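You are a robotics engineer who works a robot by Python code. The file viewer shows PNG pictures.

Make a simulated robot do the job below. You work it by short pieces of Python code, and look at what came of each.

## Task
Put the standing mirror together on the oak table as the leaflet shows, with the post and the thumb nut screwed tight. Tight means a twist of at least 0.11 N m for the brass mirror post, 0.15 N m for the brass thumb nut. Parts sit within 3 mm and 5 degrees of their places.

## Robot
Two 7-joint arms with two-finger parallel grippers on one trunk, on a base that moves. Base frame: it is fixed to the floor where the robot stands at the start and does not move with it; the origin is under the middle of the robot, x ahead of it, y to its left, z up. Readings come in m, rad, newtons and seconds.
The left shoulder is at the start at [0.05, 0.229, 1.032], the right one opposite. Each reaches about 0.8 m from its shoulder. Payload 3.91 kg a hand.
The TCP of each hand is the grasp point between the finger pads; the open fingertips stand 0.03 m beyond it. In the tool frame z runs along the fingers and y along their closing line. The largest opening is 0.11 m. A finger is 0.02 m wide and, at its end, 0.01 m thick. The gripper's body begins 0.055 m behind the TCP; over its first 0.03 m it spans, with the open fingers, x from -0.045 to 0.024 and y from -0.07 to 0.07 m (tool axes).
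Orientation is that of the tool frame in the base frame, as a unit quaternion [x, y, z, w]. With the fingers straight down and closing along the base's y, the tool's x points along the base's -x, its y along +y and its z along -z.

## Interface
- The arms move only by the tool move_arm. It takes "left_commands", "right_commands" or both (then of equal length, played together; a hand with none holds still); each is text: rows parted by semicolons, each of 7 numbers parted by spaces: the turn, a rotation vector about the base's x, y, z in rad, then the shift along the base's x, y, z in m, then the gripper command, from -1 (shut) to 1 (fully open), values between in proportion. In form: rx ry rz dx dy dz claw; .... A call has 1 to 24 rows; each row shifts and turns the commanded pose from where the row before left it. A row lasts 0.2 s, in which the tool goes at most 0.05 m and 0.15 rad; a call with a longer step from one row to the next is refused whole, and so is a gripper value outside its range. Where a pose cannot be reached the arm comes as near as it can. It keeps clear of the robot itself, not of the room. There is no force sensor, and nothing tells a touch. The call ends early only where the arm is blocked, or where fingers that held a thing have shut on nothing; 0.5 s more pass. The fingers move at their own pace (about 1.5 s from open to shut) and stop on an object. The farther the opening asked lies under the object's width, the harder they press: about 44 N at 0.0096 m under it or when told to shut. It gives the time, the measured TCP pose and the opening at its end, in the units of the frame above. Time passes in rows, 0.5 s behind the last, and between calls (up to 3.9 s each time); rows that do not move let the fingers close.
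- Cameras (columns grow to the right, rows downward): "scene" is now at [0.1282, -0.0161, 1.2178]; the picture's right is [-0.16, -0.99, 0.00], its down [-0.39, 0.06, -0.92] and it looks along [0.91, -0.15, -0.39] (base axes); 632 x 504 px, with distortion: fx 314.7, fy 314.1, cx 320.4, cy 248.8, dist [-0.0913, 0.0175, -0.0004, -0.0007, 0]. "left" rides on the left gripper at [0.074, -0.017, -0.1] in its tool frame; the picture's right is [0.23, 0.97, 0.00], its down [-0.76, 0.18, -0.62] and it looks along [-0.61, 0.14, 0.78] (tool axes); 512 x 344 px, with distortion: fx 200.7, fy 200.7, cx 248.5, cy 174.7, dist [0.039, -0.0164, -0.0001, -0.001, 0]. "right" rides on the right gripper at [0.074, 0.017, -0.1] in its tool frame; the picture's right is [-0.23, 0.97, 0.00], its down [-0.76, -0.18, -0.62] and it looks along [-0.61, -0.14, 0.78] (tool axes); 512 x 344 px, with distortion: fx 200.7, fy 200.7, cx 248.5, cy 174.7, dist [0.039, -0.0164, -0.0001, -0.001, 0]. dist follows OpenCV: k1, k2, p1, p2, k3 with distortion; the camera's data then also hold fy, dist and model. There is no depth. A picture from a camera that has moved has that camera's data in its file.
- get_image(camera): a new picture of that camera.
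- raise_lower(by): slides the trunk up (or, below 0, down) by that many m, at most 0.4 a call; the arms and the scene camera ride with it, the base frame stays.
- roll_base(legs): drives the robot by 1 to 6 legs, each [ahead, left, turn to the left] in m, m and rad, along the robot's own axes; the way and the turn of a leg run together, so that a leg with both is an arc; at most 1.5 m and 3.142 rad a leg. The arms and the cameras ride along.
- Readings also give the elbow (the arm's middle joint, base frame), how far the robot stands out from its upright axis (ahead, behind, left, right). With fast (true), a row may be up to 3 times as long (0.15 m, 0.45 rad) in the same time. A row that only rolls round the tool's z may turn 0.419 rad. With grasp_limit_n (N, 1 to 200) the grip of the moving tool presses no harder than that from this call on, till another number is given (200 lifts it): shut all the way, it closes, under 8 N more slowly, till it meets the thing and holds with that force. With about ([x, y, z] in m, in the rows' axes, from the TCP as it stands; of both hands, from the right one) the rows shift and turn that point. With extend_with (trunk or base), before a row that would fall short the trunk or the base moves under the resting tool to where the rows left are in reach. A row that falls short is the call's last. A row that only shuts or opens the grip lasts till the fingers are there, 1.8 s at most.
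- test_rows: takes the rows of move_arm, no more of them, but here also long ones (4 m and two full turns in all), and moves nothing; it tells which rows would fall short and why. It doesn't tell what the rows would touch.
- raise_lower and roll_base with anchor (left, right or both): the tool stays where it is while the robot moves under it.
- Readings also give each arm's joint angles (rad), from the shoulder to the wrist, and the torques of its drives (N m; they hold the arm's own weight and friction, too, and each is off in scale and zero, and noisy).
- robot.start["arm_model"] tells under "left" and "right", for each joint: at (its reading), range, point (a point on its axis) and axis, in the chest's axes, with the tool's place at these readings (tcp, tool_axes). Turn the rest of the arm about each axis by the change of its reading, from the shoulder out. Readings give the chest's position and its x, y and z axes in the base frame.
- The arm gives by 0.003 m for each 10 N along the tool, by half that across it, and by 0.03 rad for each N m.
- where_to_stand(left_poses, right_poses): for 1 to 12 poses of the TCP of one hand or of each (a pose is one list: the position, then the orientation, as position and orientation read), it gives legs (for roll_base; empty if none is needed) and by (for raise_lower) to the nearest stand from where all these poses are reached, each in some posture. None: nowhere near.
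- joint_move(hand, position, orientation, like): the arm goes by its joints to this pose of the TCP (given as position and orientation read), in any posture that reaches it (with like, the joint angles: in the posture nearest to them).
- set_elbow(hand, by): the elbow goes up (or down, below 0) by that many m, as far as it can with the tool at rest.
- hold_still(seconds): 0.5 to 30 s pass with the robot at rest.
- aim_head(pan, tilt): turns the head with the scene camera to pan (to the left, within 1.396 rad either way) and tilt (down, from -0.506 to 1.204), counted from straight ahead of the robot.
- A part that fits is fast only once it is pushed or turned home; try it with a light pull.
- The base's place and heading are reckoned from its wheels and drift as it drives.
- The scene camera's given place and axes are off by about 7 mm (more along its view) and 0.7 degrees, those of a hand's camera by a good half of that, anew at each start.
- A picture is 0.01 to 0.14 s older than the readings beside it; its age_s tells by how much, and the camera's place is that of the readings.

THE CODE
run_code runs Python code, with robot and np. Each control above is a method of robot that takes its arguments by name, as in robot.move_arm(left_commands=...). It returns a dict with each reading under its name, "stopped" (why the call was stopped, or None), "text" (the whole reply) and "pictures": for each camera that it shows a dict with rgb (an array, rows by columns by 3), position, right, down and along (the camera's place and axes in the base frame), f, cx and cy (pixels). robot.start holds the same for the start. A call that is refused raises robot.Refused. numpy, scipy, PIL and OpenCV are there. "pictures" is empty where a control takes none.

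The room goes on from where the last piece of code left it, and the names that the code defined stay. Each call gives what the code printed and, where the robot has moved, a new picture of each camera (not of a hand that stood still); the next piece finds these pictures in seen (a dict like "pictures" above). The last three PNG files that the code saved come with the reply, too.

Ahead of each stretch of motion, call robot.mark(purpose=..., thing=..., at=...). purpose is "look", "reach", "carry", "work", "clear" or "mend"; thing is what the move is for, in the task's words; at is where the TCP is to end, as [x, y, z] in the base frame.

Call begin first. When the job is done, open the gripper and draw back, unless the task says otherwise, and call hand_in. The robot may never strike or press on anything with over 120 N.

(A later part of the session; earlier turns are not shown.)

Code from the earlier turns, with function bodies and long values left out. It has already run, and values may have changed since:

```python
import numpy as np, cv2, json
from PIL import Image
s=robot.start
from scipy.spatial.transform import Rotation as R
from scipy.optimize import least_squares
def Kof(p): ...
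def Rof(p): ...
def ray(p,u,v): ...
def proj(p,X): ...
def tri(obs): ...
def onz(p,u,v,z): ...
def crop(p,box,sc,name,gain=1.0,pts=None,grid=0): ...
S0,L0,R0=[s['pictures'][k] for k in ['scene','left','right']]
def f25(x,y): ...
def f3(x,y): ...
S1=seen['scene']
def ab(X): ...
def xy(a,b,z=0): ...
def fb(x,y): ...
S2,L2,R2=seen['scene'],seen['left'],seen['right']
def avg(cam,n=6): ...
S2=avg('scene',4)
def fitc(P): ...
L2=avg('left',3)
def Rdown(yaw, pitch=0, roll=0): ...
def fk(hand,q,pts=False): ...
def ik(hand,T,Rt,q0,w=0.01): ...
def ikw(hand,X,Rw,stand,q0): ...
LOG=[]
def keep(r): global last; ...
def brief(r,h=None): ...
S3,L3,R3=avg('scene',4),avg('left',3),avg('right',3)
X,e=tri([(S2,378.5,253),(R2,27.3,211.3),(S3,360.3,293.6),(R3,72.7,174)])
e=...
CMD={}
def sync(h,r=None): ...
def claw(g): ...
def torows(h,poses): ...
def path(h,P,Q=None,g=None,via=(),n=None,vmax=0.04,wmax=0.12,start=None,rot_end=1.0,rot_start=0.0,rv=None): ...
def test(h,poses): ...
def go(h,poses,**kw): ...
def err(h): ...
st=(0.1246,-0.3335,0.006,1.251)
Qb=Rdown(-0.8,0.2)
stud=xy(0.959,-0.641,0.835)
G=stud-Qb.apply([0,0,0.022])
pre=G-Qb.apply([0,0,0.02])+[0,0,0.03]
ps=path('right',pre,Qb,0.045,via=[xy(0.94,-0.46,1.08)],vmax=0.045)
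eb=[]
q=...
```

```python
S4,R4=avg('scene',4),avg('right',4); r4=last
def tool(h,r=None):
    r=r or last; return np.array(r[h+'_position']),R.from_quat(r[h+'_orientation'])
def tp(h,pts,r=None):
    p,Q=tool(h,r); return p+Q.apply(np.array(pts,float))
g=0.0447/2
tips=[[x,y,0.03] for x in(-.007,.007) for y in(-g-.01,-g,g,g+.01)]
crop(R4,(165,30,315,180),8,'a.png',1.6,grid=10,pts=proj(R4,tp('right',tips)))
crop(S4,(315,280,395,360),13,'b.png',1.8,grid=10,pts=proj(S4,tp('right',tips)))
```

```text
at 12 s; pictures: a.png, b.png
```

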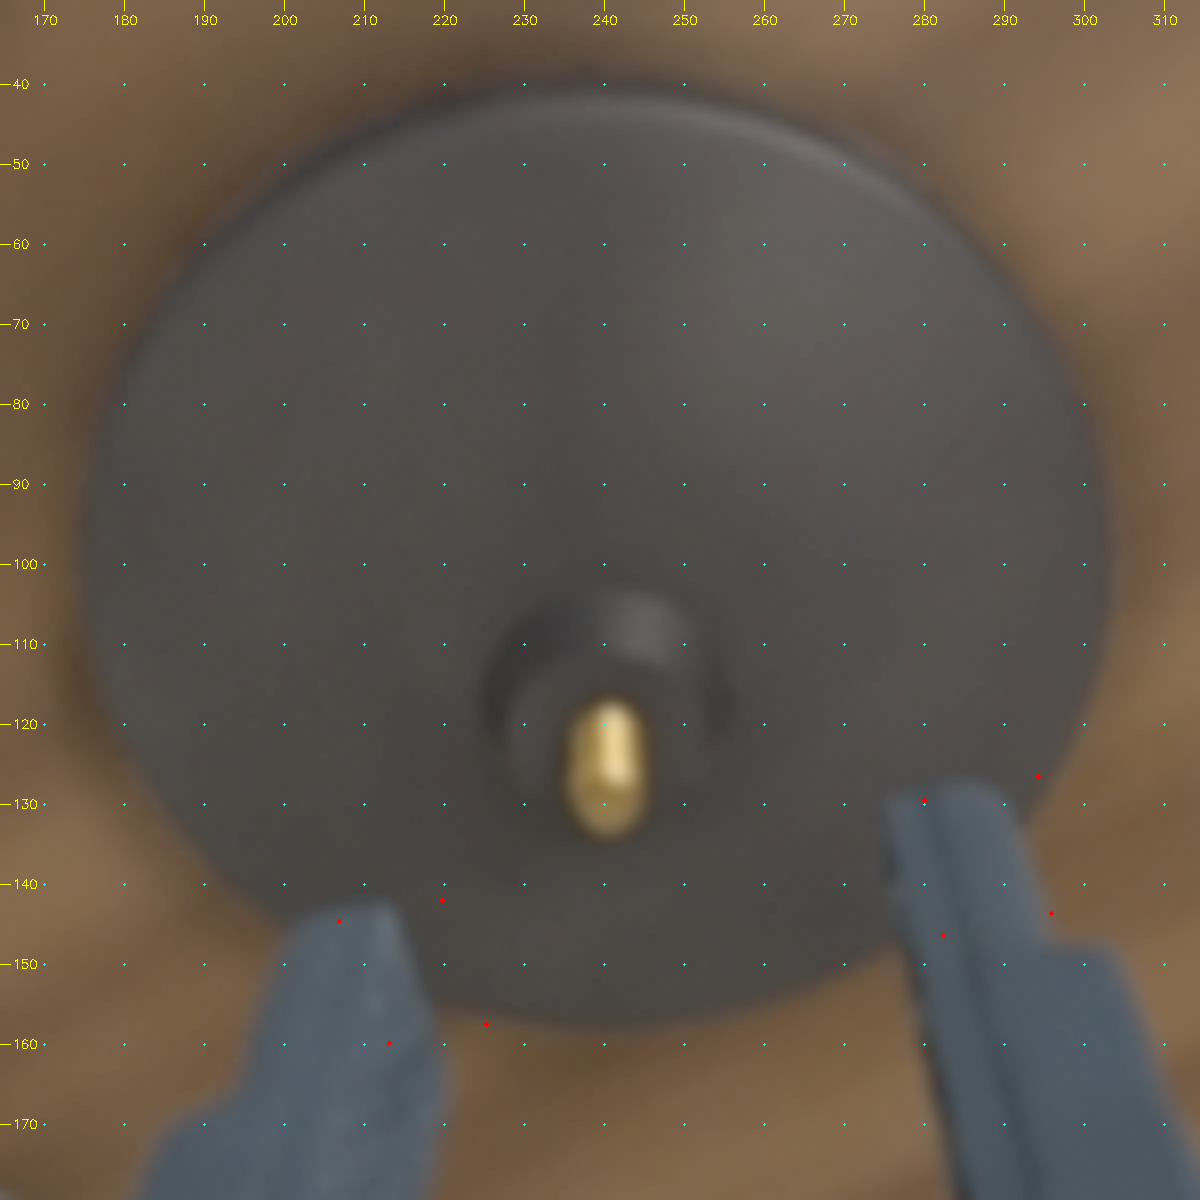

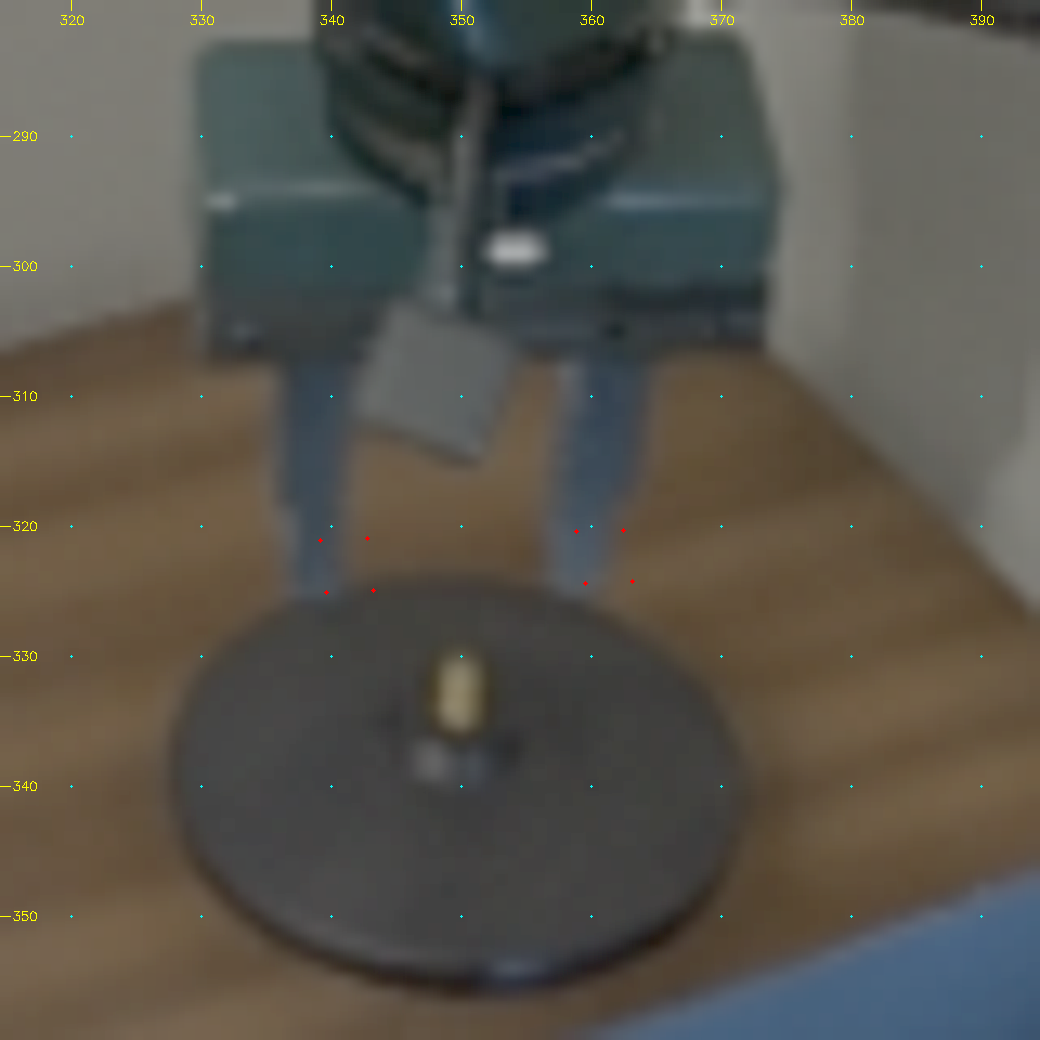

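```python
from scipy.ndimage import map_coordinates, gaussian_filter
IM={'S0':(S0,'scene',0),'L0':(L0,'left',0),'R0':(R0,'right',0),'S1':(S1,'scene',0),'S2':(S2,'scene',0),'L2':(L2,'left',0),'R2':(R2,'right',0),
    'S3':(S3,'scene',1),'L3':(L3,'left',1),'R3':(R3,'right',1),'S4':(S4,'scene',1),'R4':(R4,'right',1)}
def samp(p,uv):
    a=p['rgb'].astype(float); uv=np.asarray(uv)
    return np.stack([map_coordinates(a[...,c],[uv[...,1],uv[...,0]],order=3,mode='nearest') for c in range(3)],-1)
def edges(p,uv,nr,w=3,sig=0.5,pol=None):
    ts=np.arange(-w-1,w+1.01,0.1); A=samp(p,uv[:,None]+nr[:,None]*ts[None,:,None])
    from scipy.ndimage import gaussian_filter1d
    D=gaussian_filter1d(A,sig*10,axis=1,order=1)*10
    Gm=np.linalg.norm(D,axis=2) if pol is None else D@np.array(pol,float)
    Gm[:,np.abs(ts)>w]=0; i=Gm.argmax(1)
    return uv+nr*ts[i][:,None],Gm.max(1),ts[i]
def sheet(items,name,h=9,sc=12,cols=6,gain=1.4):
    T=[]
    for lab,p,(u,v) in items:
        u0,v0=int(round(u)),int(round(v))
        im=np.array(Image.fromarray(p['rgb']).crop((u0-h,v0-h,u0+h+1,v0+h+1)).resize(((2*h+1)*sc,)*2,Image.BICUBIC)).astype(float)
        im=(255*(im/255)**(1/gain)).astype(np.uint8).copy()
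        cv2.circle(im,(int((u-u0+h+.5)*sc),int((v-v0+h+.5)*sc)),2,(255,0,0),-1)
        cv2.putText(im,'%s %.1f %.1f'%(lab,u,v),(2,12),0,0.42,(255,255,0),1); im[-1]=0; im[:,-1]=0; T.append(im)
    while len(T)%cols: T.append(T[0]*0)
    Image.fromarray(np.vstack([np.hstack(T[i:i+cols]) for i in range(0,len(T),cols)])).save(name)
OBS={
'bFR':{'S0':f25(875,845),'L0':f3(165,267),'R0':f3(843,559),'S2':(160.5,427.5),'L2':(117.7,62.8),'R2':(272,139),'L3':(258.5,45),'R3':(398,68.5),'S1':(132,353)},
'bFL':{'S0':f25(585,797),'L0':f3(579,488),'S2':(20,471.5),'L2':(207.5,121.7),'L3':(325,109),'R3':(486,90)},
'bBR':{'S0':(361.7,289.1),'S1':(137.1,295.1),'S2':(159.3,364.3),'R2':(259,186),'L3':(215,109)},
'bBL':{'L2':(179,164),'L3':(279,156)},
'tFL':{'S0':f25(364,777),'L0':f3(821,597),'L2':(268,153),'L3':(373,143),'R2':(414,158)},
'tBR':{'S2':(378.5,253),'R2':(27.3,211.3),'S3':(360.3,293.6),'R3':(72.7,174)},
'lTR':{'S1':(237.3,154),'S2':(244.3,221.6),'S3':(162.8,270.8),'S4':(162.8,270.8)},
'lTL':{'S0':(344.7,169.7),'S1':(79.3,167.8)},
'stud':{'S2':(375.1,272),'R2':(40.5,188.3),'S3':(350,330.3),'S4':(350,330.5),'R3':(99.5,138.5),'R4':(240.6,130.2)},
}
sheet([(f+' '+i,IM[i][0],uv) for f,o in OBS.items() for i,uv in o.items()],'a.png',cols=7)
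```

```text
at 12 s; pictures: a.png
```

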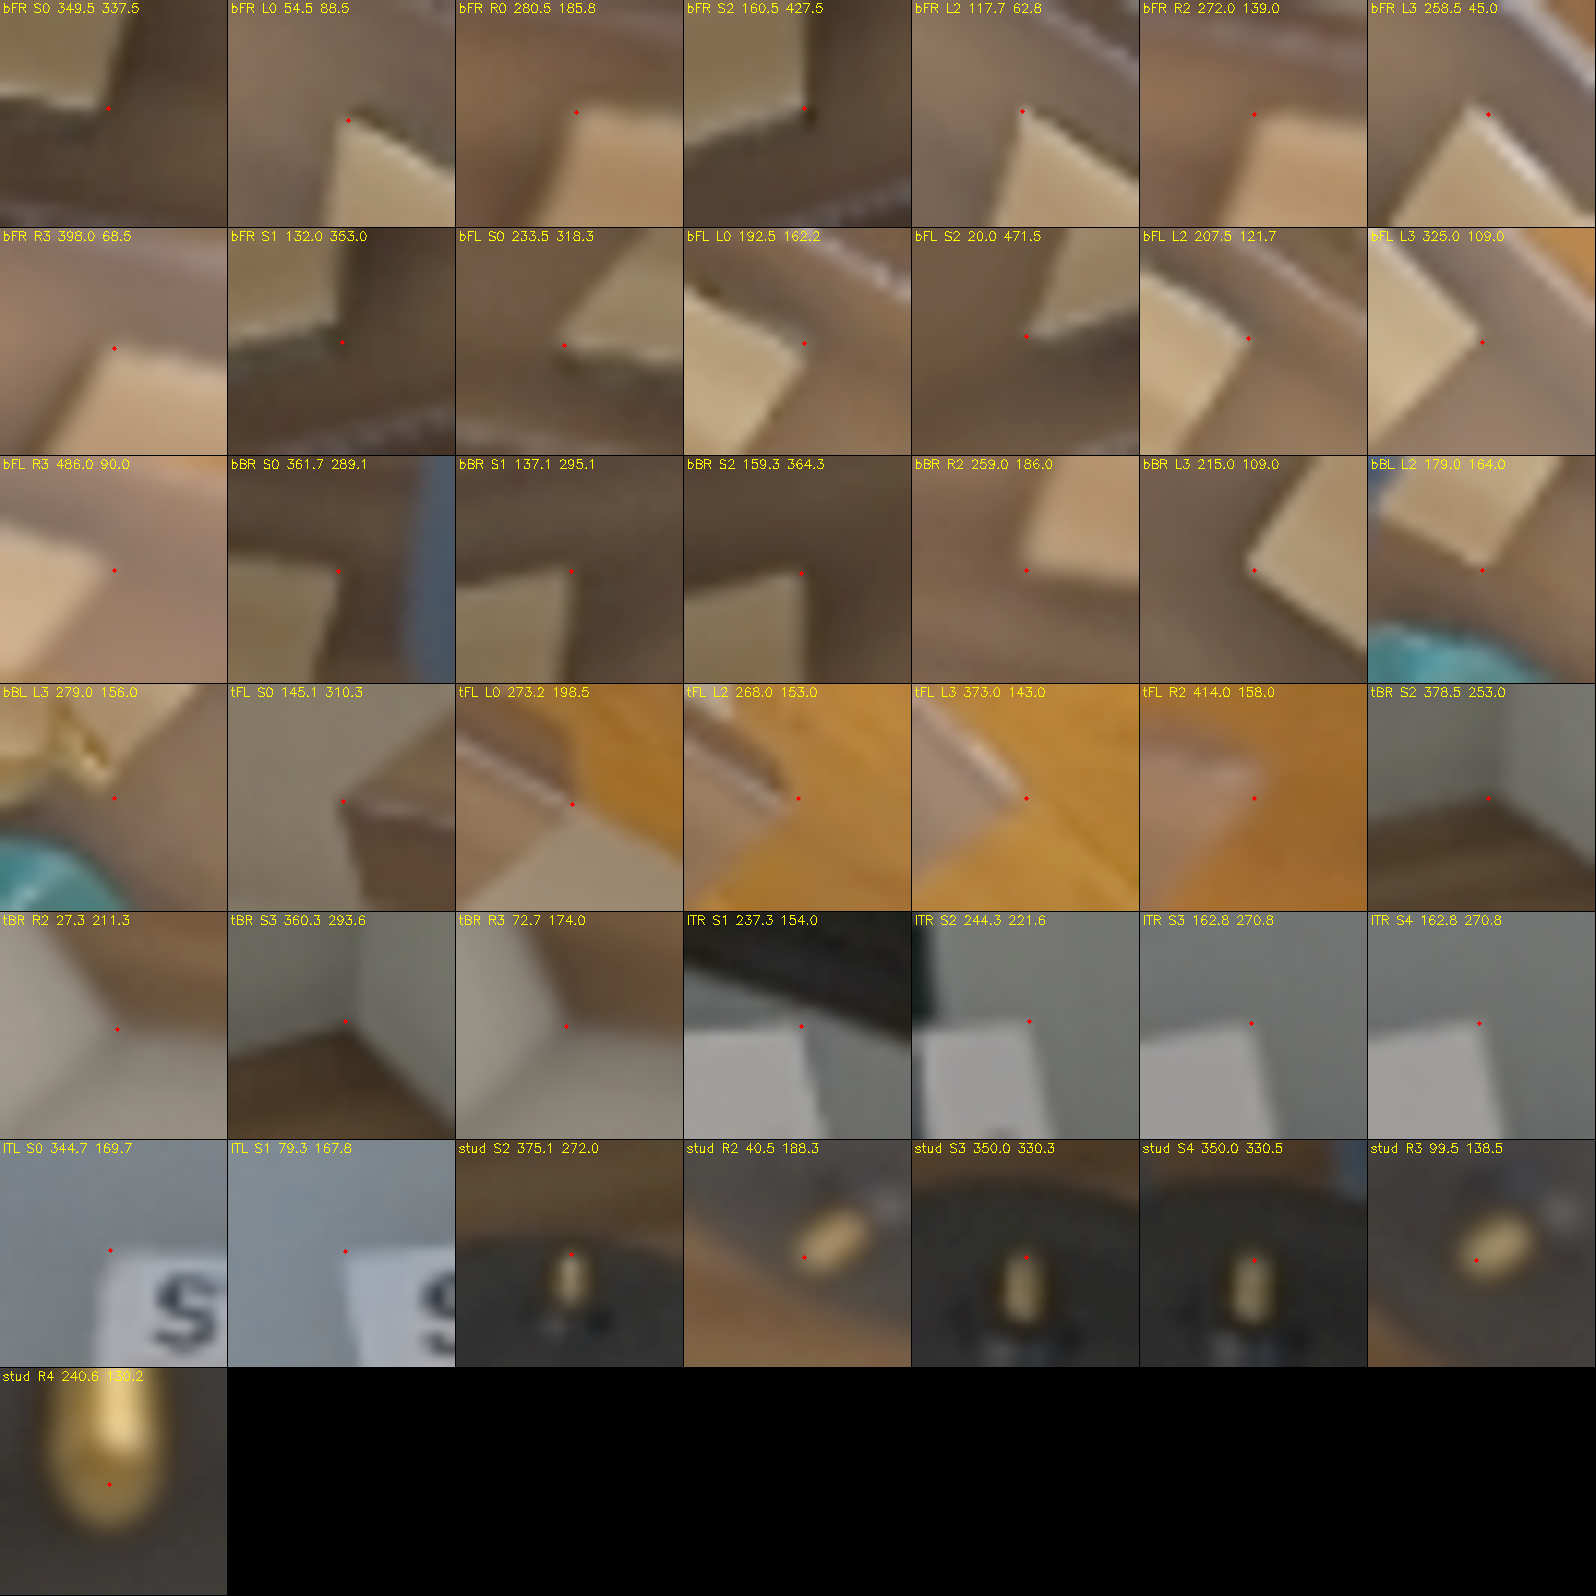

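```python
OBS['bFR'].update({'S0':(349.2,337.7),'L0':(54.2,87.9),'R0':(280.5,185.3),'S2':(160.6,427.6),'R2':(272.3,138.8),'L3':(256.9,44.2),'R3':(397.6,68.3),'S1':(131.5,351.4)})
OBS['bFL'].update({'S0':(233.2,318.4),'L0':(192.6,163.2),'S2':(20.0,471.8),'L3':(325,108.3),'R3':(485.4,89.3)})
OBS['bBR'].update({'R2':(258.6,186.2),'L3':(214.2,108.7),'S1':(137.3,295.0),'S2':(159.5,364.2),'S0':(361.8,288.9)})
OBS['bBL'].update({'L2':(179.1,163.8)}); del OBS['bBL']['L3']
OBS['tFL'].update({'S0':(145.4,310.1),'L0':(273.0,198.7),'L2':(267.3,153.6),'L3':(372.6,142.8),'R2':(415,155.6)})
OBS['tBR'].update({'S3':(360.4,294.0),'S2':(378.7,253)})
OBS['lTR'].update({'S2':(244.1,221.8)})
OBS['stud'].update({'S3':(350,330.9),'S4':(350,331.1),'R3':(99.8,138.3),'S2':(375.1,272.5),'R2':(40.9,188.0)})
g=.055
tips=[[x,y,z] for x,z in((-.007,.03),(.007,.03),(.01,0),(-.01,0),(.01,-.03),(-.01,-.03)) for y in(-g,g)]
crop(L0,(85,105,265,255),7,'a.png',1.8,grid=10,pts=proj(L0,tp('left',tips,s)))
crop(L0,(290,140,440,290),7,'b.png',1.8,grid=10,pts=proj(L0,tp('left',tips,s)))
sheet([('R0',R0,(172,153)),('R0',R0,(323.5,120)),('R3',R3,(172,153)),('R3',R3,(323.5,120)),('R4',R4,(213,142)),('R4',R4,(275.3,128.8)),
       ('R4',R4,(98,258)),('R4',R4,(153,250)),('R4',R4,(307,230)),('R4',R4,(382,220)),('L3',L3,(129,217)),('L3',L3,(198,226)),('L3',L3,(338,246)),('L3',L3,(389,253)),('L3',L3,(177.5,122)),('L3',L3,(323,154))],'c.png',h=14,sc=11,cols=4,gain=2)
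```

```text
at 12 s; pictures: a.png, b.png, c.png
```

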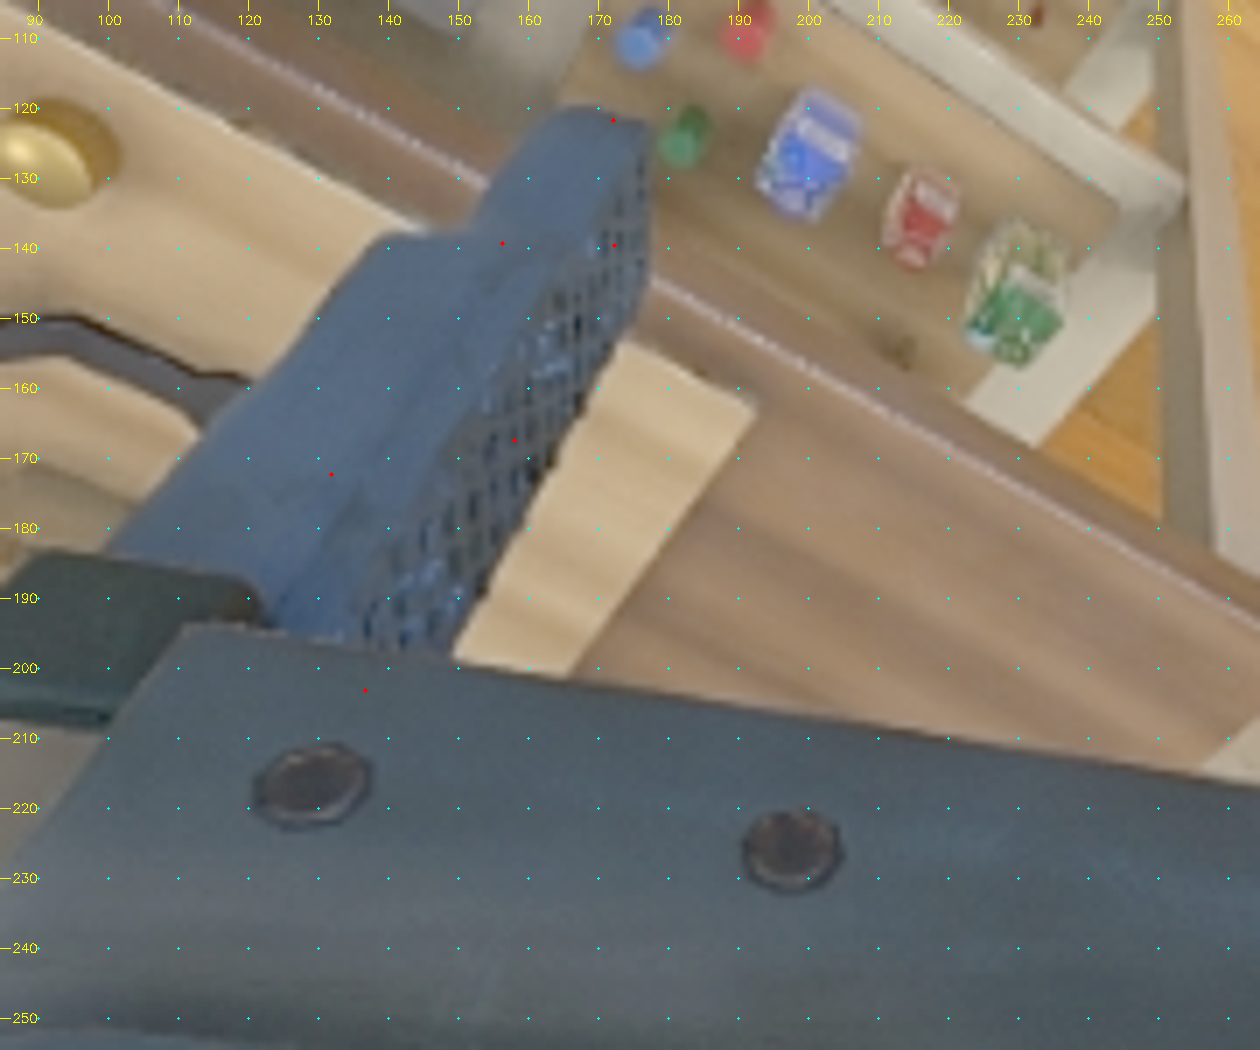

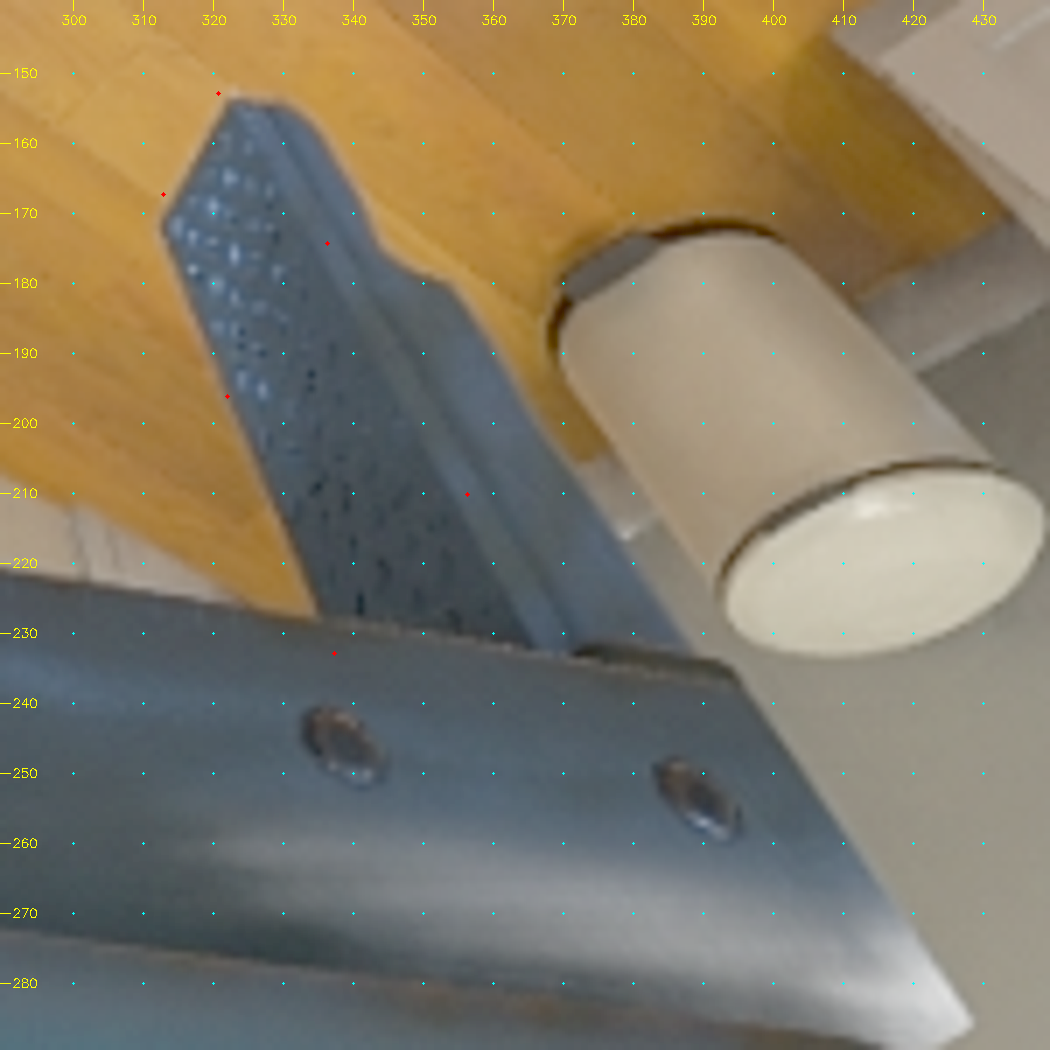

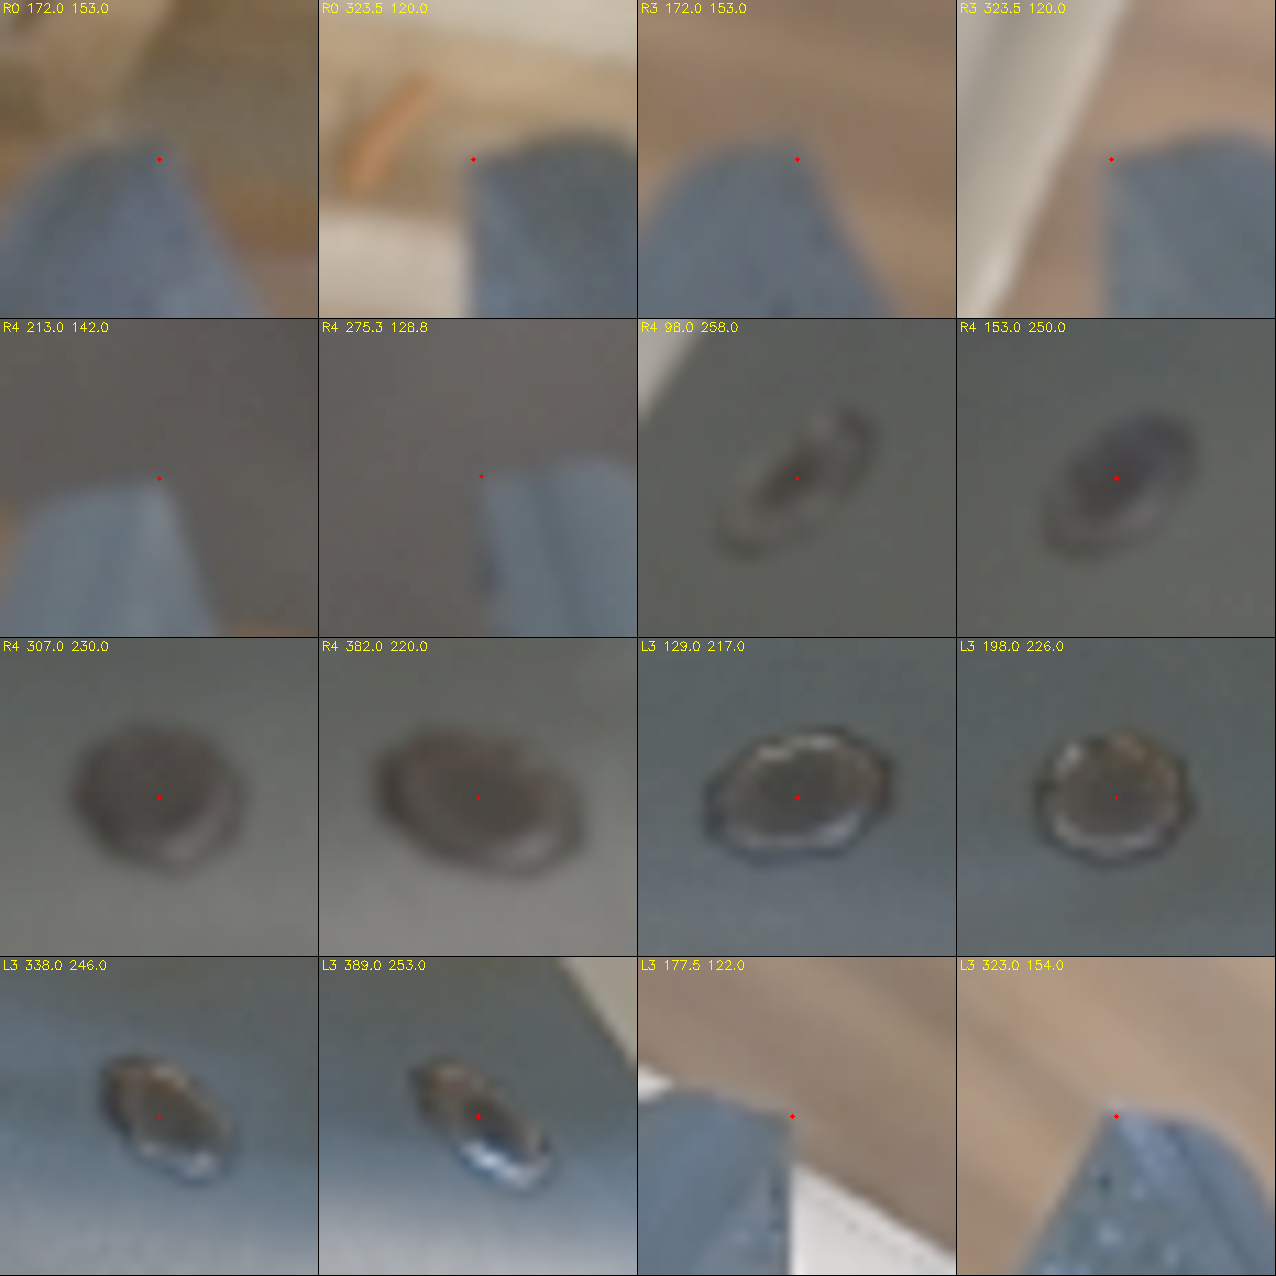

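```python
for nme,p,h,rr in [('R0',R0,'right',s),('R3',R3,'right',LOG[0]),('R4',R4,'right',r4),('L0',L0,'left',s),('L3',L3,'left',LOG[0])]:
    t,Q=tool(h,rr); print(nme,Q.inv().apply(p['position']-t),(Q.inv().as_matrix()@Rof(p)).T.ravel())
```

```text
R0 [ 0.0753  0.0164 -0.1011] [-0.2275  0.9738 -0.0039 -0.7599 -0.18   -0.6246 -0.609  -0.1392  0.7809]
R3 [ 0.0739  0.0165 -0.1   ] [-0.2282  0.9736  0.0005 -0.7621 -0.1783 -0.6224 -0.6059 -0.1424  0.7827]
R4 [ 0.0738  0.015  -0.1013] [-0.2245  0.9745  0.001  -0.7633 -0.1753 -0.6219 -0.6058 -0.1404  0.7831]
L0 [ 0.0749 -0.0178 -0.1006] [ 0.2278  0.9737 -0.0027 -0.7622  0.1766 -0.6228 -0.6059  0.1439  0.7824]
L3 [ 0.0733 -0.0154 -0.1019] [ 0.2267  0.974   0.0033 -0.7609  0.1792 -0.6236 -0.6079  0.1389  0.7818]
at 12 s; pictures: none, as the robot has not moved
```

```python
for k,(p,c,_) in IM.items(): print(k,p['position'],p['right'],p['along'])
for rr,h in [(s,'right'),(LOG[0],'right'),(r4,'right'),(s,'left'),(LOG[0],'left')]:
    T,M=fk(h,rr[h+'_joint angles']); x,y,hh=rr['robot x, y, heading']
    print(np.array(rr['chest axes']).T@T+rr['chest position'],rr[h+'_position'],rr['chest position'],rr['chest axes'][0],rr['robot x, y, heading'])
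```

```text
S0 [ 0.1282 -0.0161  1.2178] [-0.1605 -0.987   0.    ] [ 0.908  -0.1477 -0.392 ]
L0 [0.4438 0.1393 1.1684] [-0.2278  0.9737  0.0003] [ 0.6075  0.1424 -0.7815]
R0 [ 0.2996 -0.1672  1.1499] [0.2275 0.9737 0.0015] [ 0.6073 -0.1407 -0.7818]
S1 [ 0.0948 -0.0746  1.2131] [-0.7517 -0.6595  0.    ] [ 0.5938 -0.6769 -0.4351]
S2 [ 0.095  -0.0747  1.4327] [-0.7518 -0.6594  0.0001] [ 0.5936 -0.6769 -0.4353]
L2 [0.4449 0.1403 1.3887] [-0.2293  0.9733 -0.0014] [ 0.6072  0.142  -0.7817]
R2 [ 0.3006 -0.1669  1.3691] [ 0.228   0.9736 -0.0011] [ 0.6072 -0.1432 -0.7816]
S3 [ 0.2195 -0.4096  1.4327] [-0.7485 -0.6632 -0.0001] [ 0.597  -0.6738 -0.4354]
L3 [ 0.5668 -0.192   1.3895] [-0.2326  0.9726 -0.0013] [ 0.6071  0.1441 -0.7815]
R3 [ 0.4243 -0.5012  1.3692] [ 0.2223  0.9749 -0.0001] [ 0.6083 -0.1388 -0.7815]
S4 [ 0.2195 -0.4096  1.4321] [-0.7484 -0.6632 -0.0001] [ 0.5971 -0.6738 -0.4352]
R4 [ 0.553  -0.8963  0.9904] [0.8544 0.518  0.0415] [ 0.417  -0.6357 -0.6496]
[ 0.3731 -0.1837  1.0503] [0.3747, -0.1838, 1.0487] [-0.0006, -0.0002, 1.0326] [1.0, 0.0, 0.0] [0.0002, 0.0015, 0.006]
[ 0.5004 -0.5174  1.2692] [0.4985, -0.5173, 1.2693] [0.1254, -0.3357, 1.2512] [1.0, 0.0051, -0.0001] [0.1246, -0.3335, 0.006]
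[ 0.6044 -0.9734  0.9072] [0.6061, -0.9731, 0.9055] [0.1235, -0.3351, 1.2523] [1.0, 0.0051, 0.0] [0.1247, -0.3337, 0.006]
[0.517  0.1564 1.0686] [0.5189, 0.1569, 1.0679] [-0.0006, -0.0002, 1.0326] [1.0, 0.0, 0.0] [0.0002, 0.0015, 0.006]
[ 0.6418 -0.1765  1.2878] [0.64, -0.176, 1.2876] [0.1254, -0.3357, 1.2512] [1.0, 0.0051, -0.0001] [0.1246, -0.3335, 0.006]
at 12 s; pictures: none, as the robot has not moved
```

```python
def orth(M): U,_,Vt=np.linalg.svd(M); return U@Vt
NOM={'right':(np.array([0.0742,0.0164,-0.1008]),orth(np.array([[-0.2275,0.9738,0],[-0.7615,-0.1779,-0.6232],[-0.6069,-0.1418,0.782]]).T)),
     'left':(np.array([0.0742,-0.0164,-0.1008]),orth(np.array([[0.2275,0.9738,0],[-0.7615,0.1779,-0.6232],[-0.6069,0.1418,0.782]]).T))}
def pix(p,c):
    c=np.atleast_2d(c); x=c[:,0]/c[:,2]; y=c[:,1]/c[:,2]; k1,k2,p1,p2,k3=p['dist']; r2=x*x+y*y; d=1+k1*r2+k2*r2*r2
    return np.c_[p['f']*(x*d+2*p1*x*y+p2*(r2+2*x*x))+p['cx'],p['fy']*(y*d+p1*(r2+2*y*y)+2*p2*x*y)+p['cy']]
def rv2m(v): return cv2.Rodrigues(np.asarray(v,float))[0]
# tool-fixed observations: (hand, feature, side, gap, uv, sigma)
TOBS=[('right','tip',-1,.11,(172.3,151.2)),('right','tip',1,.11,(323.0,119.4)),('right','tip',-1,.0447,(213.4,141.8)),('right','tip',1,.0447,(275.0,128.9)),
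('left','tip',-1,.1101,(177.5,121.8)),('left','tip',1,.1101,(322.4,153.2)),('left','tipb',1,.1101,(312.3,171.5)),('left','tipb',-1,.1101,(177.5,144.0)),
('right','s2',-1,0,(98,258.3)),('right','s1',-1,0,(153.3,250.8)),('right','s1',1,0,(307,230.3)),('right','s2',1,0,(382,220.5)),
('left','s2',-1,0,(129.2,216.9)),('left','s1',-1,0,(197.8,226.1)),('left','s1',1,0,(338.7,246.3)),('left','s2',1,0,(389.3,253.7))]
# tool points seen by other cameras: (image, image of that hand's camera, hand, point in tool, uv)
XOBS=[('S4','R4','right',[0.0085,0.0447/2+.0045,0.03],(338.9,325.6)),('S4','R4','right',[0.0085,-0.0447/2-.0045,0.03],(358.9,325.2))]
class BA:
    def __init__(s,ref):
        s.v={}; s.pr={}
        def add(k,x0,sig=None):
            s.v[k]=np.array(x0,float)
            if sig is not None: s.pr[k]=(np.array(x0,float),np.array(sig,float))
        add('scene',np.zeros(6),[.005,.005,.008,.009,.009,.009])
        for h in('left','right'): add(h,np.zeros(6),[.003,.003,.004,.005,.005,.005])
        for k,(p,c,stn) in IM.items():
            add('n'+k,np.zeros(6),[.0004]*3+[.0003 if c=='scene' else .0012]*3)
            add('st%d'%stn,np.zeros(3),[1e-6]*3 if stn==ref else [.008,.008,.01])
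        add('tip',[.0088,0,.03],[.001,.0004,.0005]); add('s1',[.02,.025,-.06],[.02]*3); add('s2',[.02,.048,-.06],[.02]*3)
        for f,o in OBS.items(): add('P'+f,tri([(IM[i][0],*uv[:2]) for i,uv in o.items()])[0])
        s.keys=list(s.v); s.extra=[]
        s.add=add
    def cam(s,k,v=None,mount=True):
        v=v or s.v; p,c,stn=IM[k]
        if '_R' not in p: p['_R']=Rof(p)
        Rc=rv2m(v['n'+k][3:])@p['_R']; t=p['position']+v['n'+k][:3]
        if mount: t=t+Rc@v[c][:3]; Rc=Rc@rv2m(v[c][3:])
        e=v['st%d'%stn]; Rz=rv2m([0,0,e[2]])
        return Rz@t+[e[0],e[1],0],Rz@Rc
    def toolpose(s,k,v=None):
        t,Rc=s.cam(k,v,False); t0,R0_=NOM[IM[k][1]]; Rt=Rc@R0_.T; return t-Rt@t0,Rt
    def res(s,v,rep=False):
        out=[(v[k]-m)/sg for k,(m,sg) in s.pr.items()]; C={k:s.cam(k,v) for k in IM}
        for f,o in OBS.items():
            es=[]
            for i,uv in o.items():
                t,Rc=C[i]; e=pix(IM[i][0],(v['P'+f]-t)@Rc)[0]-uv[:2]; out.append(e/(uv[2] if len(uv)>2 else .35)); es.append('%s %.1f,%.1f'%(i,*e))
            if rep: print(f,v['P'+f],ab(v['P'+f])[:2],' | '.join(es))
        es=[]
        for h,f,sd,g,uv in TOBS:
            X=v[f if f!='tipb' else 'tip'].copy(); X[1]=sd*(X[1]+g/2)
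            if f=='tipb': X[0]*=-1
            t0,R0_=NOM[h]; e=pix(L0,(X-t0-R0_@v[h][:3])@(R0_@rv2m(v[h][3:])))[0]-uv; out.append(e/.35); es.append('%.1f,%.1f'%tuple(e))
        for i,j,h,X,uv in XOBS:
            tt,Rt=s.toolpose(j,v); t,Rc=C[i]; e=pix(IM[i][0],(tt+Rt@X-t)@Rc)[0]-uv; out.append(e/.6); es.append('x %.1f,%.1f'%tuple(e))
        if rep: print(es)
        zs=[v['P'+k][2] for k in('bFR','bFL','bBR','bBL')]; out.append((np.array(zs)-np.mean(zs))/.0002); out.append([(v['PtFL'][2]-v['PtBR'][2])/.0003])
        for fn in EXTRA: out.append(np.ravel(fn(s,v,C,rep)))
        return np.concatenate(out)
    def solve(s,rep=True):
        s.keys=list(s.v); ix=np.cumsum([0]+[len(s.v[k]) for k in s.keys])
        un=lambda x:{k:x[ix[i]:ix[i+1]] for i,k in enumerate(s.keys)}
        o=least_squares(lambda x:s.res(un(x)),np.concatenate([s.v[k] for k in s.keys]),loss='soft_l1',f_scale=2,x_scale=1e-3,max_nfev=15)
        s.v=un(o.x); s.sd=un(np.sqrt(np.diag(np.linalg.inv(o.jac.T@o.jac))))
        if rep:
            s.res(s.v,True)
            for k in s.keys:
                if k[0] not in 'nP': print(k,(s.v[k]*1000).round(1),'+-',(s.sd[k]*1000).round(1))
        return s
EXTRA=[]
import time; t0=time.time(); B=BA(1).solve(); print(time.time()-t0, B.sd['Pstud'])
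print(B.toolpose('R4')[0],CMD['right']['p'])
```

```text
bFR [ 0.6173 -0.1594  0.8086] [0.6282 0.1087] S0 0.2,0.3 | L0 -0.6,0.1 | R0 0.5,1.0 | S2 0.2,-0.0 | L2 -0.1,-0.0 | R2 0.4,0.2 | L3 0.1,-0.0 | R3 0.5,0.4 | S1 -0.1,0.2
bFL [0.7215 0.0767 0.8098] [0.6261 0.3668] S0 0.0,-0.5 | L0 -0.1,0.4 | S2 0.2,0.1 | L2 -0.1,0.4 | L3 0.4,-0.0 | R3 0.2,0.0
bBR [ 0.7989 -0.2398  0.8105] [0.8268 0.1101] S0 0.9,-0.2 | S1 -0.3,-0.7 | S2 -0.5,-0.5 | R2 0.3,-0.5 | L3 0.0,0.1
bBL [0.5121 0.1155 1.2989] [0.4192 0.3159] L2 0.3,-0.6
tFL [0.7945 0.2895 0.8017] [0.605  0.5907] S0 0.2,-0.4 | L0 0.8,0.3 | L2 -0.2,0.4 | L3 0.6,0.2 | R2 -0.1,0.6
tBR [ 0.7235 -1.1973  0.8022] [ 1.152  -0.7937] S2 -0.0,0.4 | R2 0.2,-0.6 | S3 -0.7,1.6 | R3 0.4,-1.0
lTR [ 0.924  -0.6428  1.0623] [ 1.1066 -0.2057] S1 -0.0,0.1 | S2 -0.1,-0.2 | S3 0.0,0.1 | S4 -0.1,0.1
lTL [ 1.1671 -0.2706  1.053 ] [1.1751 0.2335] S0 -0.5,-0.0 | S1 0.0,0.1
stud [ 0.614  -0.9912  0.835 ] [ 0.9674 -0.6508] S2 0.3,-0.1 | R2 -0.7,0.7 | S3 0.0,0.2 | S4 -0.0,0.1 | R3 -1.2,0.8 | R4 0.3,-0.5
['-0.1,-0.2', '-0.2,-0.2', '0.0,0.6', '-0.2,0.6', '0.1,0.1', '0.1,-0.5', '0.1,-0.5', '-0.2,0.5', '0.1,0.7', '-0.0,0.4', '-0.0,-0.6', '0.0,-0.7', '0.0,0.1', '-0.1,0.2', '-0.2,-0.0', '-0.1,-0.1', 'x 0.4,0.1', 'x -0.0,-0.2']
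scene [ 4.3  0.2 -0.5  0.5  2.1 -1.4] +- [1.8 2.2 1.2 2.6 2.1 1.6]
left [-3.5 -2.6 -6.  -2.8  4.  -1.2] +- [0.3 0.5 0.8 2.7 1.8 1.3]
right [ 2.3 -2.4 -0.6 -5.   0.8  0.1] +- [0.2 0.5 0.8 2.2 1.3 1.4]
st0 [0.8 1.7 0.1] +- [1.3 1.8 1.8]
st1 [0. 0. 0.] +- [0. 0. 0.]
tip [ 9.3  0.4 30.3] +- [0.2 0.2 0.5]
s1 [ 23.9  24.5 -64.1] +- [0.5 0.2 0.8]
s2 [ 23.7  44.9 -63.9] +- [0.5 0.4 0.7]
3.094576358795166 [0.0014 0.0025 0.0029]
[ 0.6056 -0.9724  0.9054] [ 0.6046 -0.9728  0.9062]
at 12 s; pictures: none, as the robot has not moved
```

```python
def cp(k,Bx=None):
    t,Rc=(Bx or B).cam(k); p=dict(IM[k][0]); p.update(position=t,right=Rc[:,0],down=Rc[:,1],along=Rc[:,2]); p['_R']=Rc; return p
def circ(c,r,z,n=60,a0=0,a1=2*np.pi):
    a=np.linspace(a0,a1,n,endpoint=False); return np.c_[c[0]+r*np.cos(a),c[1]+r*np.sin(a),np.full(n,z)]
def nrays(p,uv):
    x=cv2.undistortPointsIter(np.array(uv,float)[:,None],Kof(p),np.array(p['dist'],float),None,None,(3,100,1e-9))[:,0]; return np.c_[x,np.ones(len(x))]
def rimpts(k,c,rad,z,w,pol=(1,0,-1),thr=2,n=60):
    p=cp(k); uv=proj(p,circ(c,rad,z,n)); tg=np.roll(uv,-1,0)-np.roll(uv,1,0); nr=np.c_[tg[:,1],-tg[:,0]]; nr/=np.linalg.norm(nr,axis=1)[:,None]
    nr*=np.sign(((uv-uv.mean(0))*nr).sum(1))[:,None]
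    e,gm,d=edges(p,uv,nr,w,0.7,pol); ok=(gm>thr)&(np.abs(d)<w-.15); return e[ok]
del OBS['lTL']; del B.v['PlTL']
B.v['PbBL']=xy(0.825,0.367,0.809)
c0=B.v['Pstud']
RIM={k:rimpts(k,c0,0.065,0.805,w,pol=(1,0.3,-0.5),thr=1.5) for k,w in [('S2',2),('R2',2.5),('S3',2),('R3',2.5),('R4',5)]}
for k,e in RIM.items():
    print(k,len(e),fitc([onz(cp(k),u,v,0.805) for u,v in e]))
RIMR={k:nrays(IM[k][0],e) for k,e in RIM.items()}
B.add('disc',[0.065,0.003],[0.005,0.0015])
def ex_rim(s,v,C,rep):
    out=[]
    for k,d in RIMR.items():
        t,Rc=C[k]; D=d@Rc.T; z=v['PtBR'][2]+v['disc'][1]; lam=(z-t[2])/D[:,2]; P=t+D*lam[:,None]
        e=(np.linalg.norm(P[:,:2]-v['Pstud'][:2],axis=1)-v['disc'][0])/lam*IM[k][0]['f']; out.append(e/1.0)
        if rep: print('rim',k,np.median(e).round(2),np.median(np.abs(e)).round(2))
    return np.concatenate(out)
EXTRA[:]=[ex_rim]
B.solve(); print(B.sd['Pstud'])
c0=B.v['Pstud']; p=cp('R4')
crop(p,(165,30,315,180),8,'a.png',1.6,pts=np.r_[RIM['R4'],proj(p,circ(c0,.0045,c0[2],20)),proj(p,circ(c0,.011,c0[2]-.014,30)),proj(p,circ(c0,.015,c0[2]-.022,30))])
```

```text
S2 49 (array([ 0.6149, -0.99  ]), np.float64(0.06784021354531757), np.float64(0.0027796918623205144))
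R2 59 (array([ 0.6129, -0.9857]), np.float64(0.06777700509436332), np.float64(0.002639658819213341))
S3 60 (array([ 0.6143, -0.9915]), np.float64(0.06718267276828736), np.float64(0.0014873375077306147))
R3 60 (array([ 0.6132, -0.9867]), np.float64(0.06609312554711036), np.float64(0.0013162943635265907))
R4 56 (array([ 0.6147, -0.993 ]), np.float64(0.06543500496961302), np.float64(0.0015482693914638161))
bFR [ 0.6166 -0.1612  0.8037] [0.6283 0.1068] S0 0.0,0.3 | L0 -0.1,0.0 | R0 0.0,0.2 | S2 0.1,-0.3 | L2 0.3,-0.2 | R2 0.1,0.1 | L3 -0.1,0.0 | R3 0.2,0.2 | S1 0.0,0.1
bFL [0.7215 0.0767 0.8036] [0.626  0.3668] S0 -0.3,-0.1 | L0 -0.1,0.1 | S2 0.3,0.2 | L2 -0.0,0.1 | L3 -0.1,-0.0 | R3 0.1,-0.0
bBR [ 0.8007 -0.2418  0.8036] [0.8292 0.109 ] S0 0.6,0.3 | S1 -0.1,-0.0 | S2 -0.5,-0.4 | R2 0.1,-0.7 | L3 -0.1,0.1
bBL [ 0.9042 -0.0037  0.8036] [0.8257 0.3686] L2 -0.0,-0.0
tFL [0.7937 0.291  0.7957] [0.6037 0.5918] S0 -0.2,0.2 | L0 0.3,-0.1 | L2 -0.4,-0.0 | L3 0.2,0.0 | R2 -0.5,0.4
tBR [ 0.7316 -1.2168  0.7957] [ 1.1674 -0.808 ] S2 0.1,-0.5 | R2 -0.0,-0.1 | S3 -0.1,-0.2 | R3 0.1,-0.3
lTR [ 0.9212 -0.6437  1.0613] [ 1.1044 -0.2077] S1 -0.0,0.0 | S2 -0.1,-0.3 | S3 0.1,0.2 | S4 0.0,0.0
stud [ 0.6162 -0.9984  0.8283] [ 0.9724 -0.6565] S2 -0.1,0.2 | R2 0.4,0.1 | S3 0.0,0.2 | S4 0.1,-0.1 | R3 0.0,0.2 | R4 -0.1,0.2
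['0.0,-0.6', '-0.0,-0.2', '0.1,0.4', '-0.0,0.5', '0.2,-0.0', '0.0,-0.2', '0.1,-0.4', '-0.3,0.3', '0.0,0.3', '-0.0,0.1', '-0.0,-0.3', '0.0,-0.2', '0.0,-0.1', '-0.0,0.1', '-0.1,0.1', '-0.0,0.1', 'x 0.1,-0.5', 'x -0.3,-0.8']
rim S2 0.23 0.58
rim R2 0.35 0.54
rim S3 -0.0 0.49
rim R3 -0.13 0.35
rim R4 -0.07 0.37
scene [ 6.9  3.5 -0.6  2.5  1.2 -1.6] +- [1.8 1.9 1.  2.  1.9 1.6]
left [-4.1 -1.7 -6.4  0.7  7.6 -2.9] +- [0.3 0.5 0.8 2.4 1.7 1.2]
right [ 2.6 -1.7 -1.  -4.5 -1.1 -2.8] +- [0.2 0.5 0.8 1.9 1.1 1.2]
st0 [-1.1  1.2  0.5] +- [1.1 1.4 1.4]
st1 [ 0. -0. -0.] +- [0. 0. 0.]
tip [ 9.2  0.4 29.7] +- [0.2 0.2 0.5]
s1 [ 23.2  24.8 -64.5] +- [0.5 0.2 0.7]
s2 [ 23.1  45.2 -64.4] +- [0.4 0.4 0.7]
disc [67.9  2.9] +- [0.3 1.2]
[0.0007 0.0009 0.0013]
at 12 s; pictures: a.png
```

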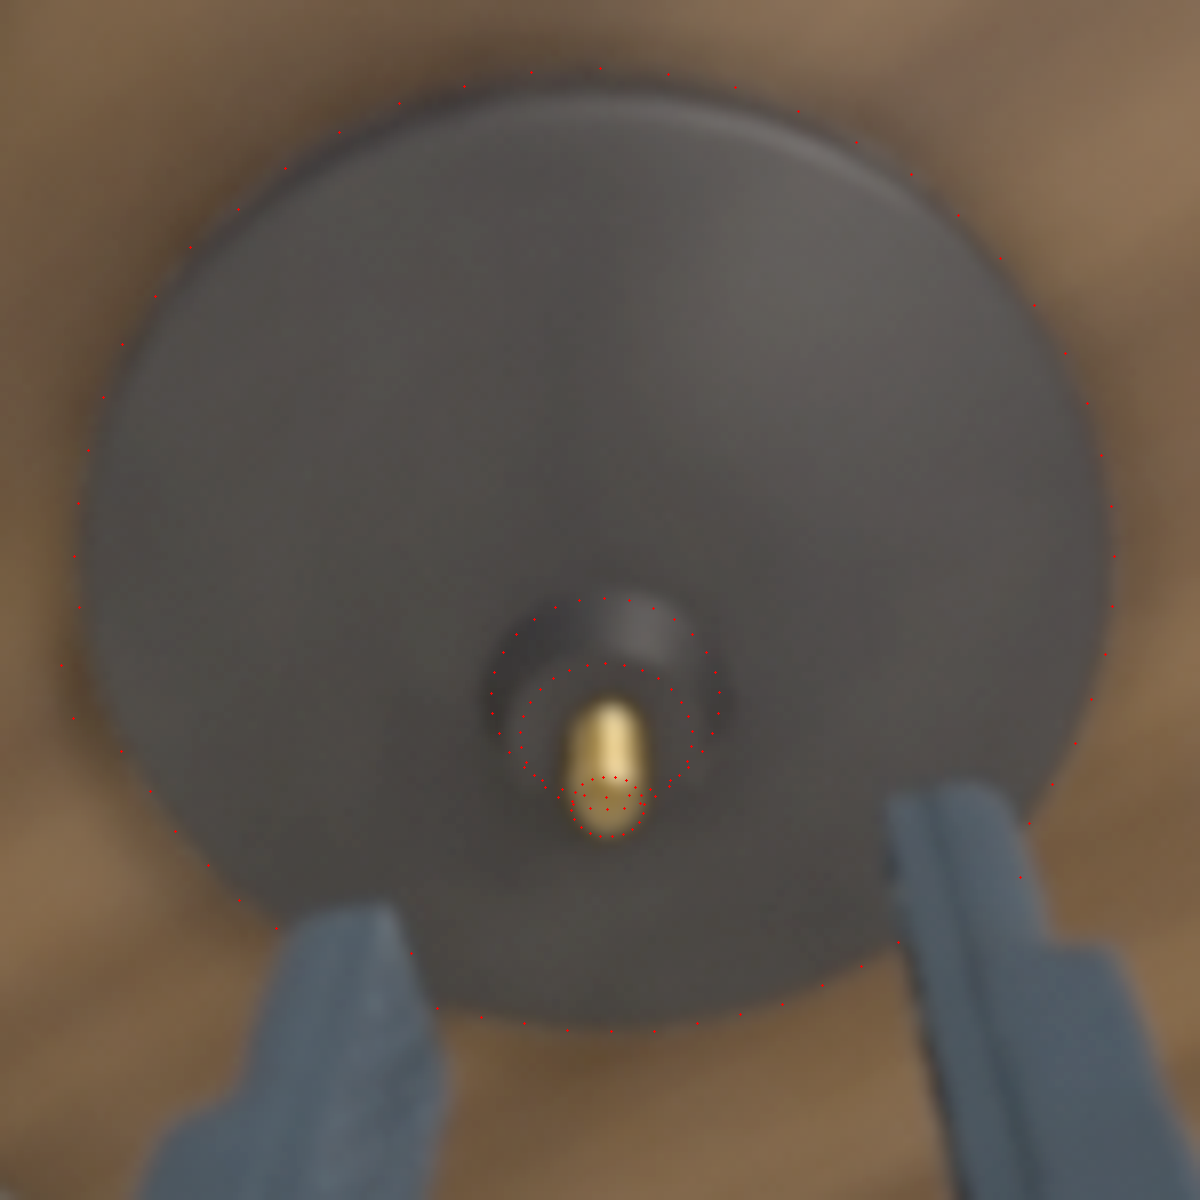

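```python
B.add('eb',[0.3],[0.4])
def ex_rim(s,v,C,rep):
    out=[]
    for k,d in RIMR.items():
        t,Rc=C[k]; D=d@Rc.T; z=v['PtBR'][2]+v['disc'][1]; lam=(z-t[2])/D[:,2]; P=t+D*lam[:,None]
        e=(np.linalg.norm(P[:,:2]-v['Pstud'][:2],axis=1)-v['disc'][0])/lam*IM[k][0]['f']-v['eb'][0]; out.append(e/1.5)
    return np.concatenate(out)
EXTRA[:]=[ex_rim]; B.solve(False); print(B.v['Pstud'],B.v['PtBR'],B.v['PbFR'],B.v['disc'],B.v['eb'])
c0=B.v['Pstud']
for pit in [0.2,0.26,0.32]:
    Qb=Rdown(-0.8,pit); G=c0+[0,0,-0.005]-Qb.apply([0,0,0.025])
    print(G,ikw('right',G,Qb,st,last['right_joint angles'])[:3]); test('right',path('right',G,Qb,0.035,n=6))
```

```text
[ 0.6157 -0.9974  0.8299] [ 0.7316 -1.2164  0.7969] [ 0.6169 -0.1613  0.8037] [0.0669 0.0035] [0.3236]
[ 0.6122 -0.9938  0.8494] (array([ 1.0643,  0.814 , -1.4338,  0.1887, -1.4271,  0.9762, -3.002 ]), np.float64(0.001075233886419528), np.float64(0.01734934284180016))
right hand would fall short: row 6 (row 6: joint 7 at its end (1 is at the shoulder); short by 0.006 m and 0.0 rad; the last pose is in reach with the trunk moved by -0.05 m; with extend_with the robot looks for a place from which the rows are in reach)
[ 0.6112 -0.9928  0.8491] (array([ 1.0784,  0.934 , -1.6009,  0.4372, -1.3748,  0.8793, -2.8459]), np.float64(1.3034254537194113e-05), np.float64(0.00019248921344875613))
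every row is in reach
[ 0.6102 -0.9917  0.8487] (array([ 1.0859,  1.012 , -1.6541,  0.6073, -1.4423,  0.785 , -2.7088]), np.float64(4.206472689370505e-06), np.float64(4.3418522090899305e-05))
every row is in reach
at 12 s; pictures: scene
```

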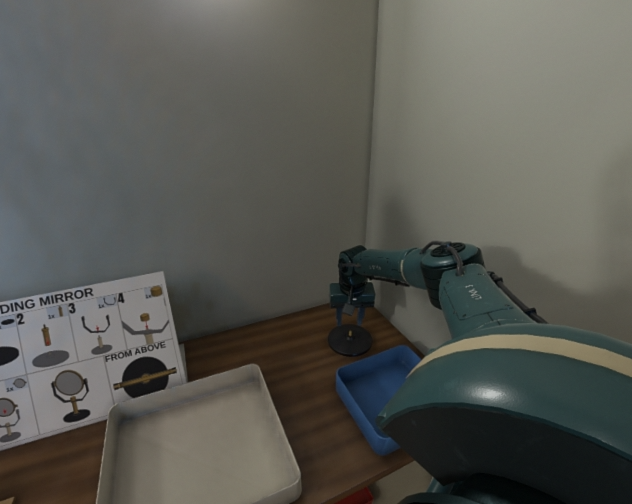

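```python
Qb=Rdown(-0.8,0.28); G=c0+[0,0,-0.0058]-Qb.apply([0,0,0.025])
robot.mark(purpose="reach",thing="mirror base",at=list(map(float,G)))
r=go('right',path('right',G-np.array([.001,.0003,-.0007]),Qb,0.03,n=6))
def campose(p,h):
    t0,R0_=NOM[h]; Rt=Rof(p)@R0_.T; return p['position']-Rt@t0,R.from_matrix(Rt)
def cal(p,c):
    Rc=Rof(p); t=p['position']+Rc@B.v[c][:3]; Rc=Rc@rv2m(B.v[c][3:]); q=dict(p); q.update(position=t,right=Rc[:,0],down=Rc[:,1],along=Rc[:,2]); q['_R']=Rc; return q
R5=avg('right',3); r5=r; print(campose(R5,'right')[0],G)
p=cal(R5,'right')
crop(p,(165,50,335,200),7,'a.png',1.6,grid=10,pts=np.r_[proj(p,circ(c0,.0669,.8004,60)),proj(p,circ(c0,.005,c0[2],20)),proj(p,circ(c0,.012,c0[2]-.014,30))])
```

```text
t 14.1 stopped None base [0.1247, -0.3337, 0.006] chest [0.1233, -0.3346, 1.2523]
  right [0.612, -0.9918, 0.8487] [0.387, 0.912, -0.052, 0.129] gap 0.0302 
   q [1.084, 0.963, -1.625, 0.51, -1.396, 0.848, -2.787] tau [9.39, 8.31, 2.87, -3.6, -0.47, -0.17, -0.02] elbow ab [ 0.648 -0.593  1.161]
   meas-cmd mm [ 2.1  0.9 -0.2] mrad [ 4.3 -2.8 -1.9]
[ 0.6119 -0.9929  0.8487] [ 0.6109 -0.9924  0.8482]
at 14 s; pictures: scene, right, a.png
```

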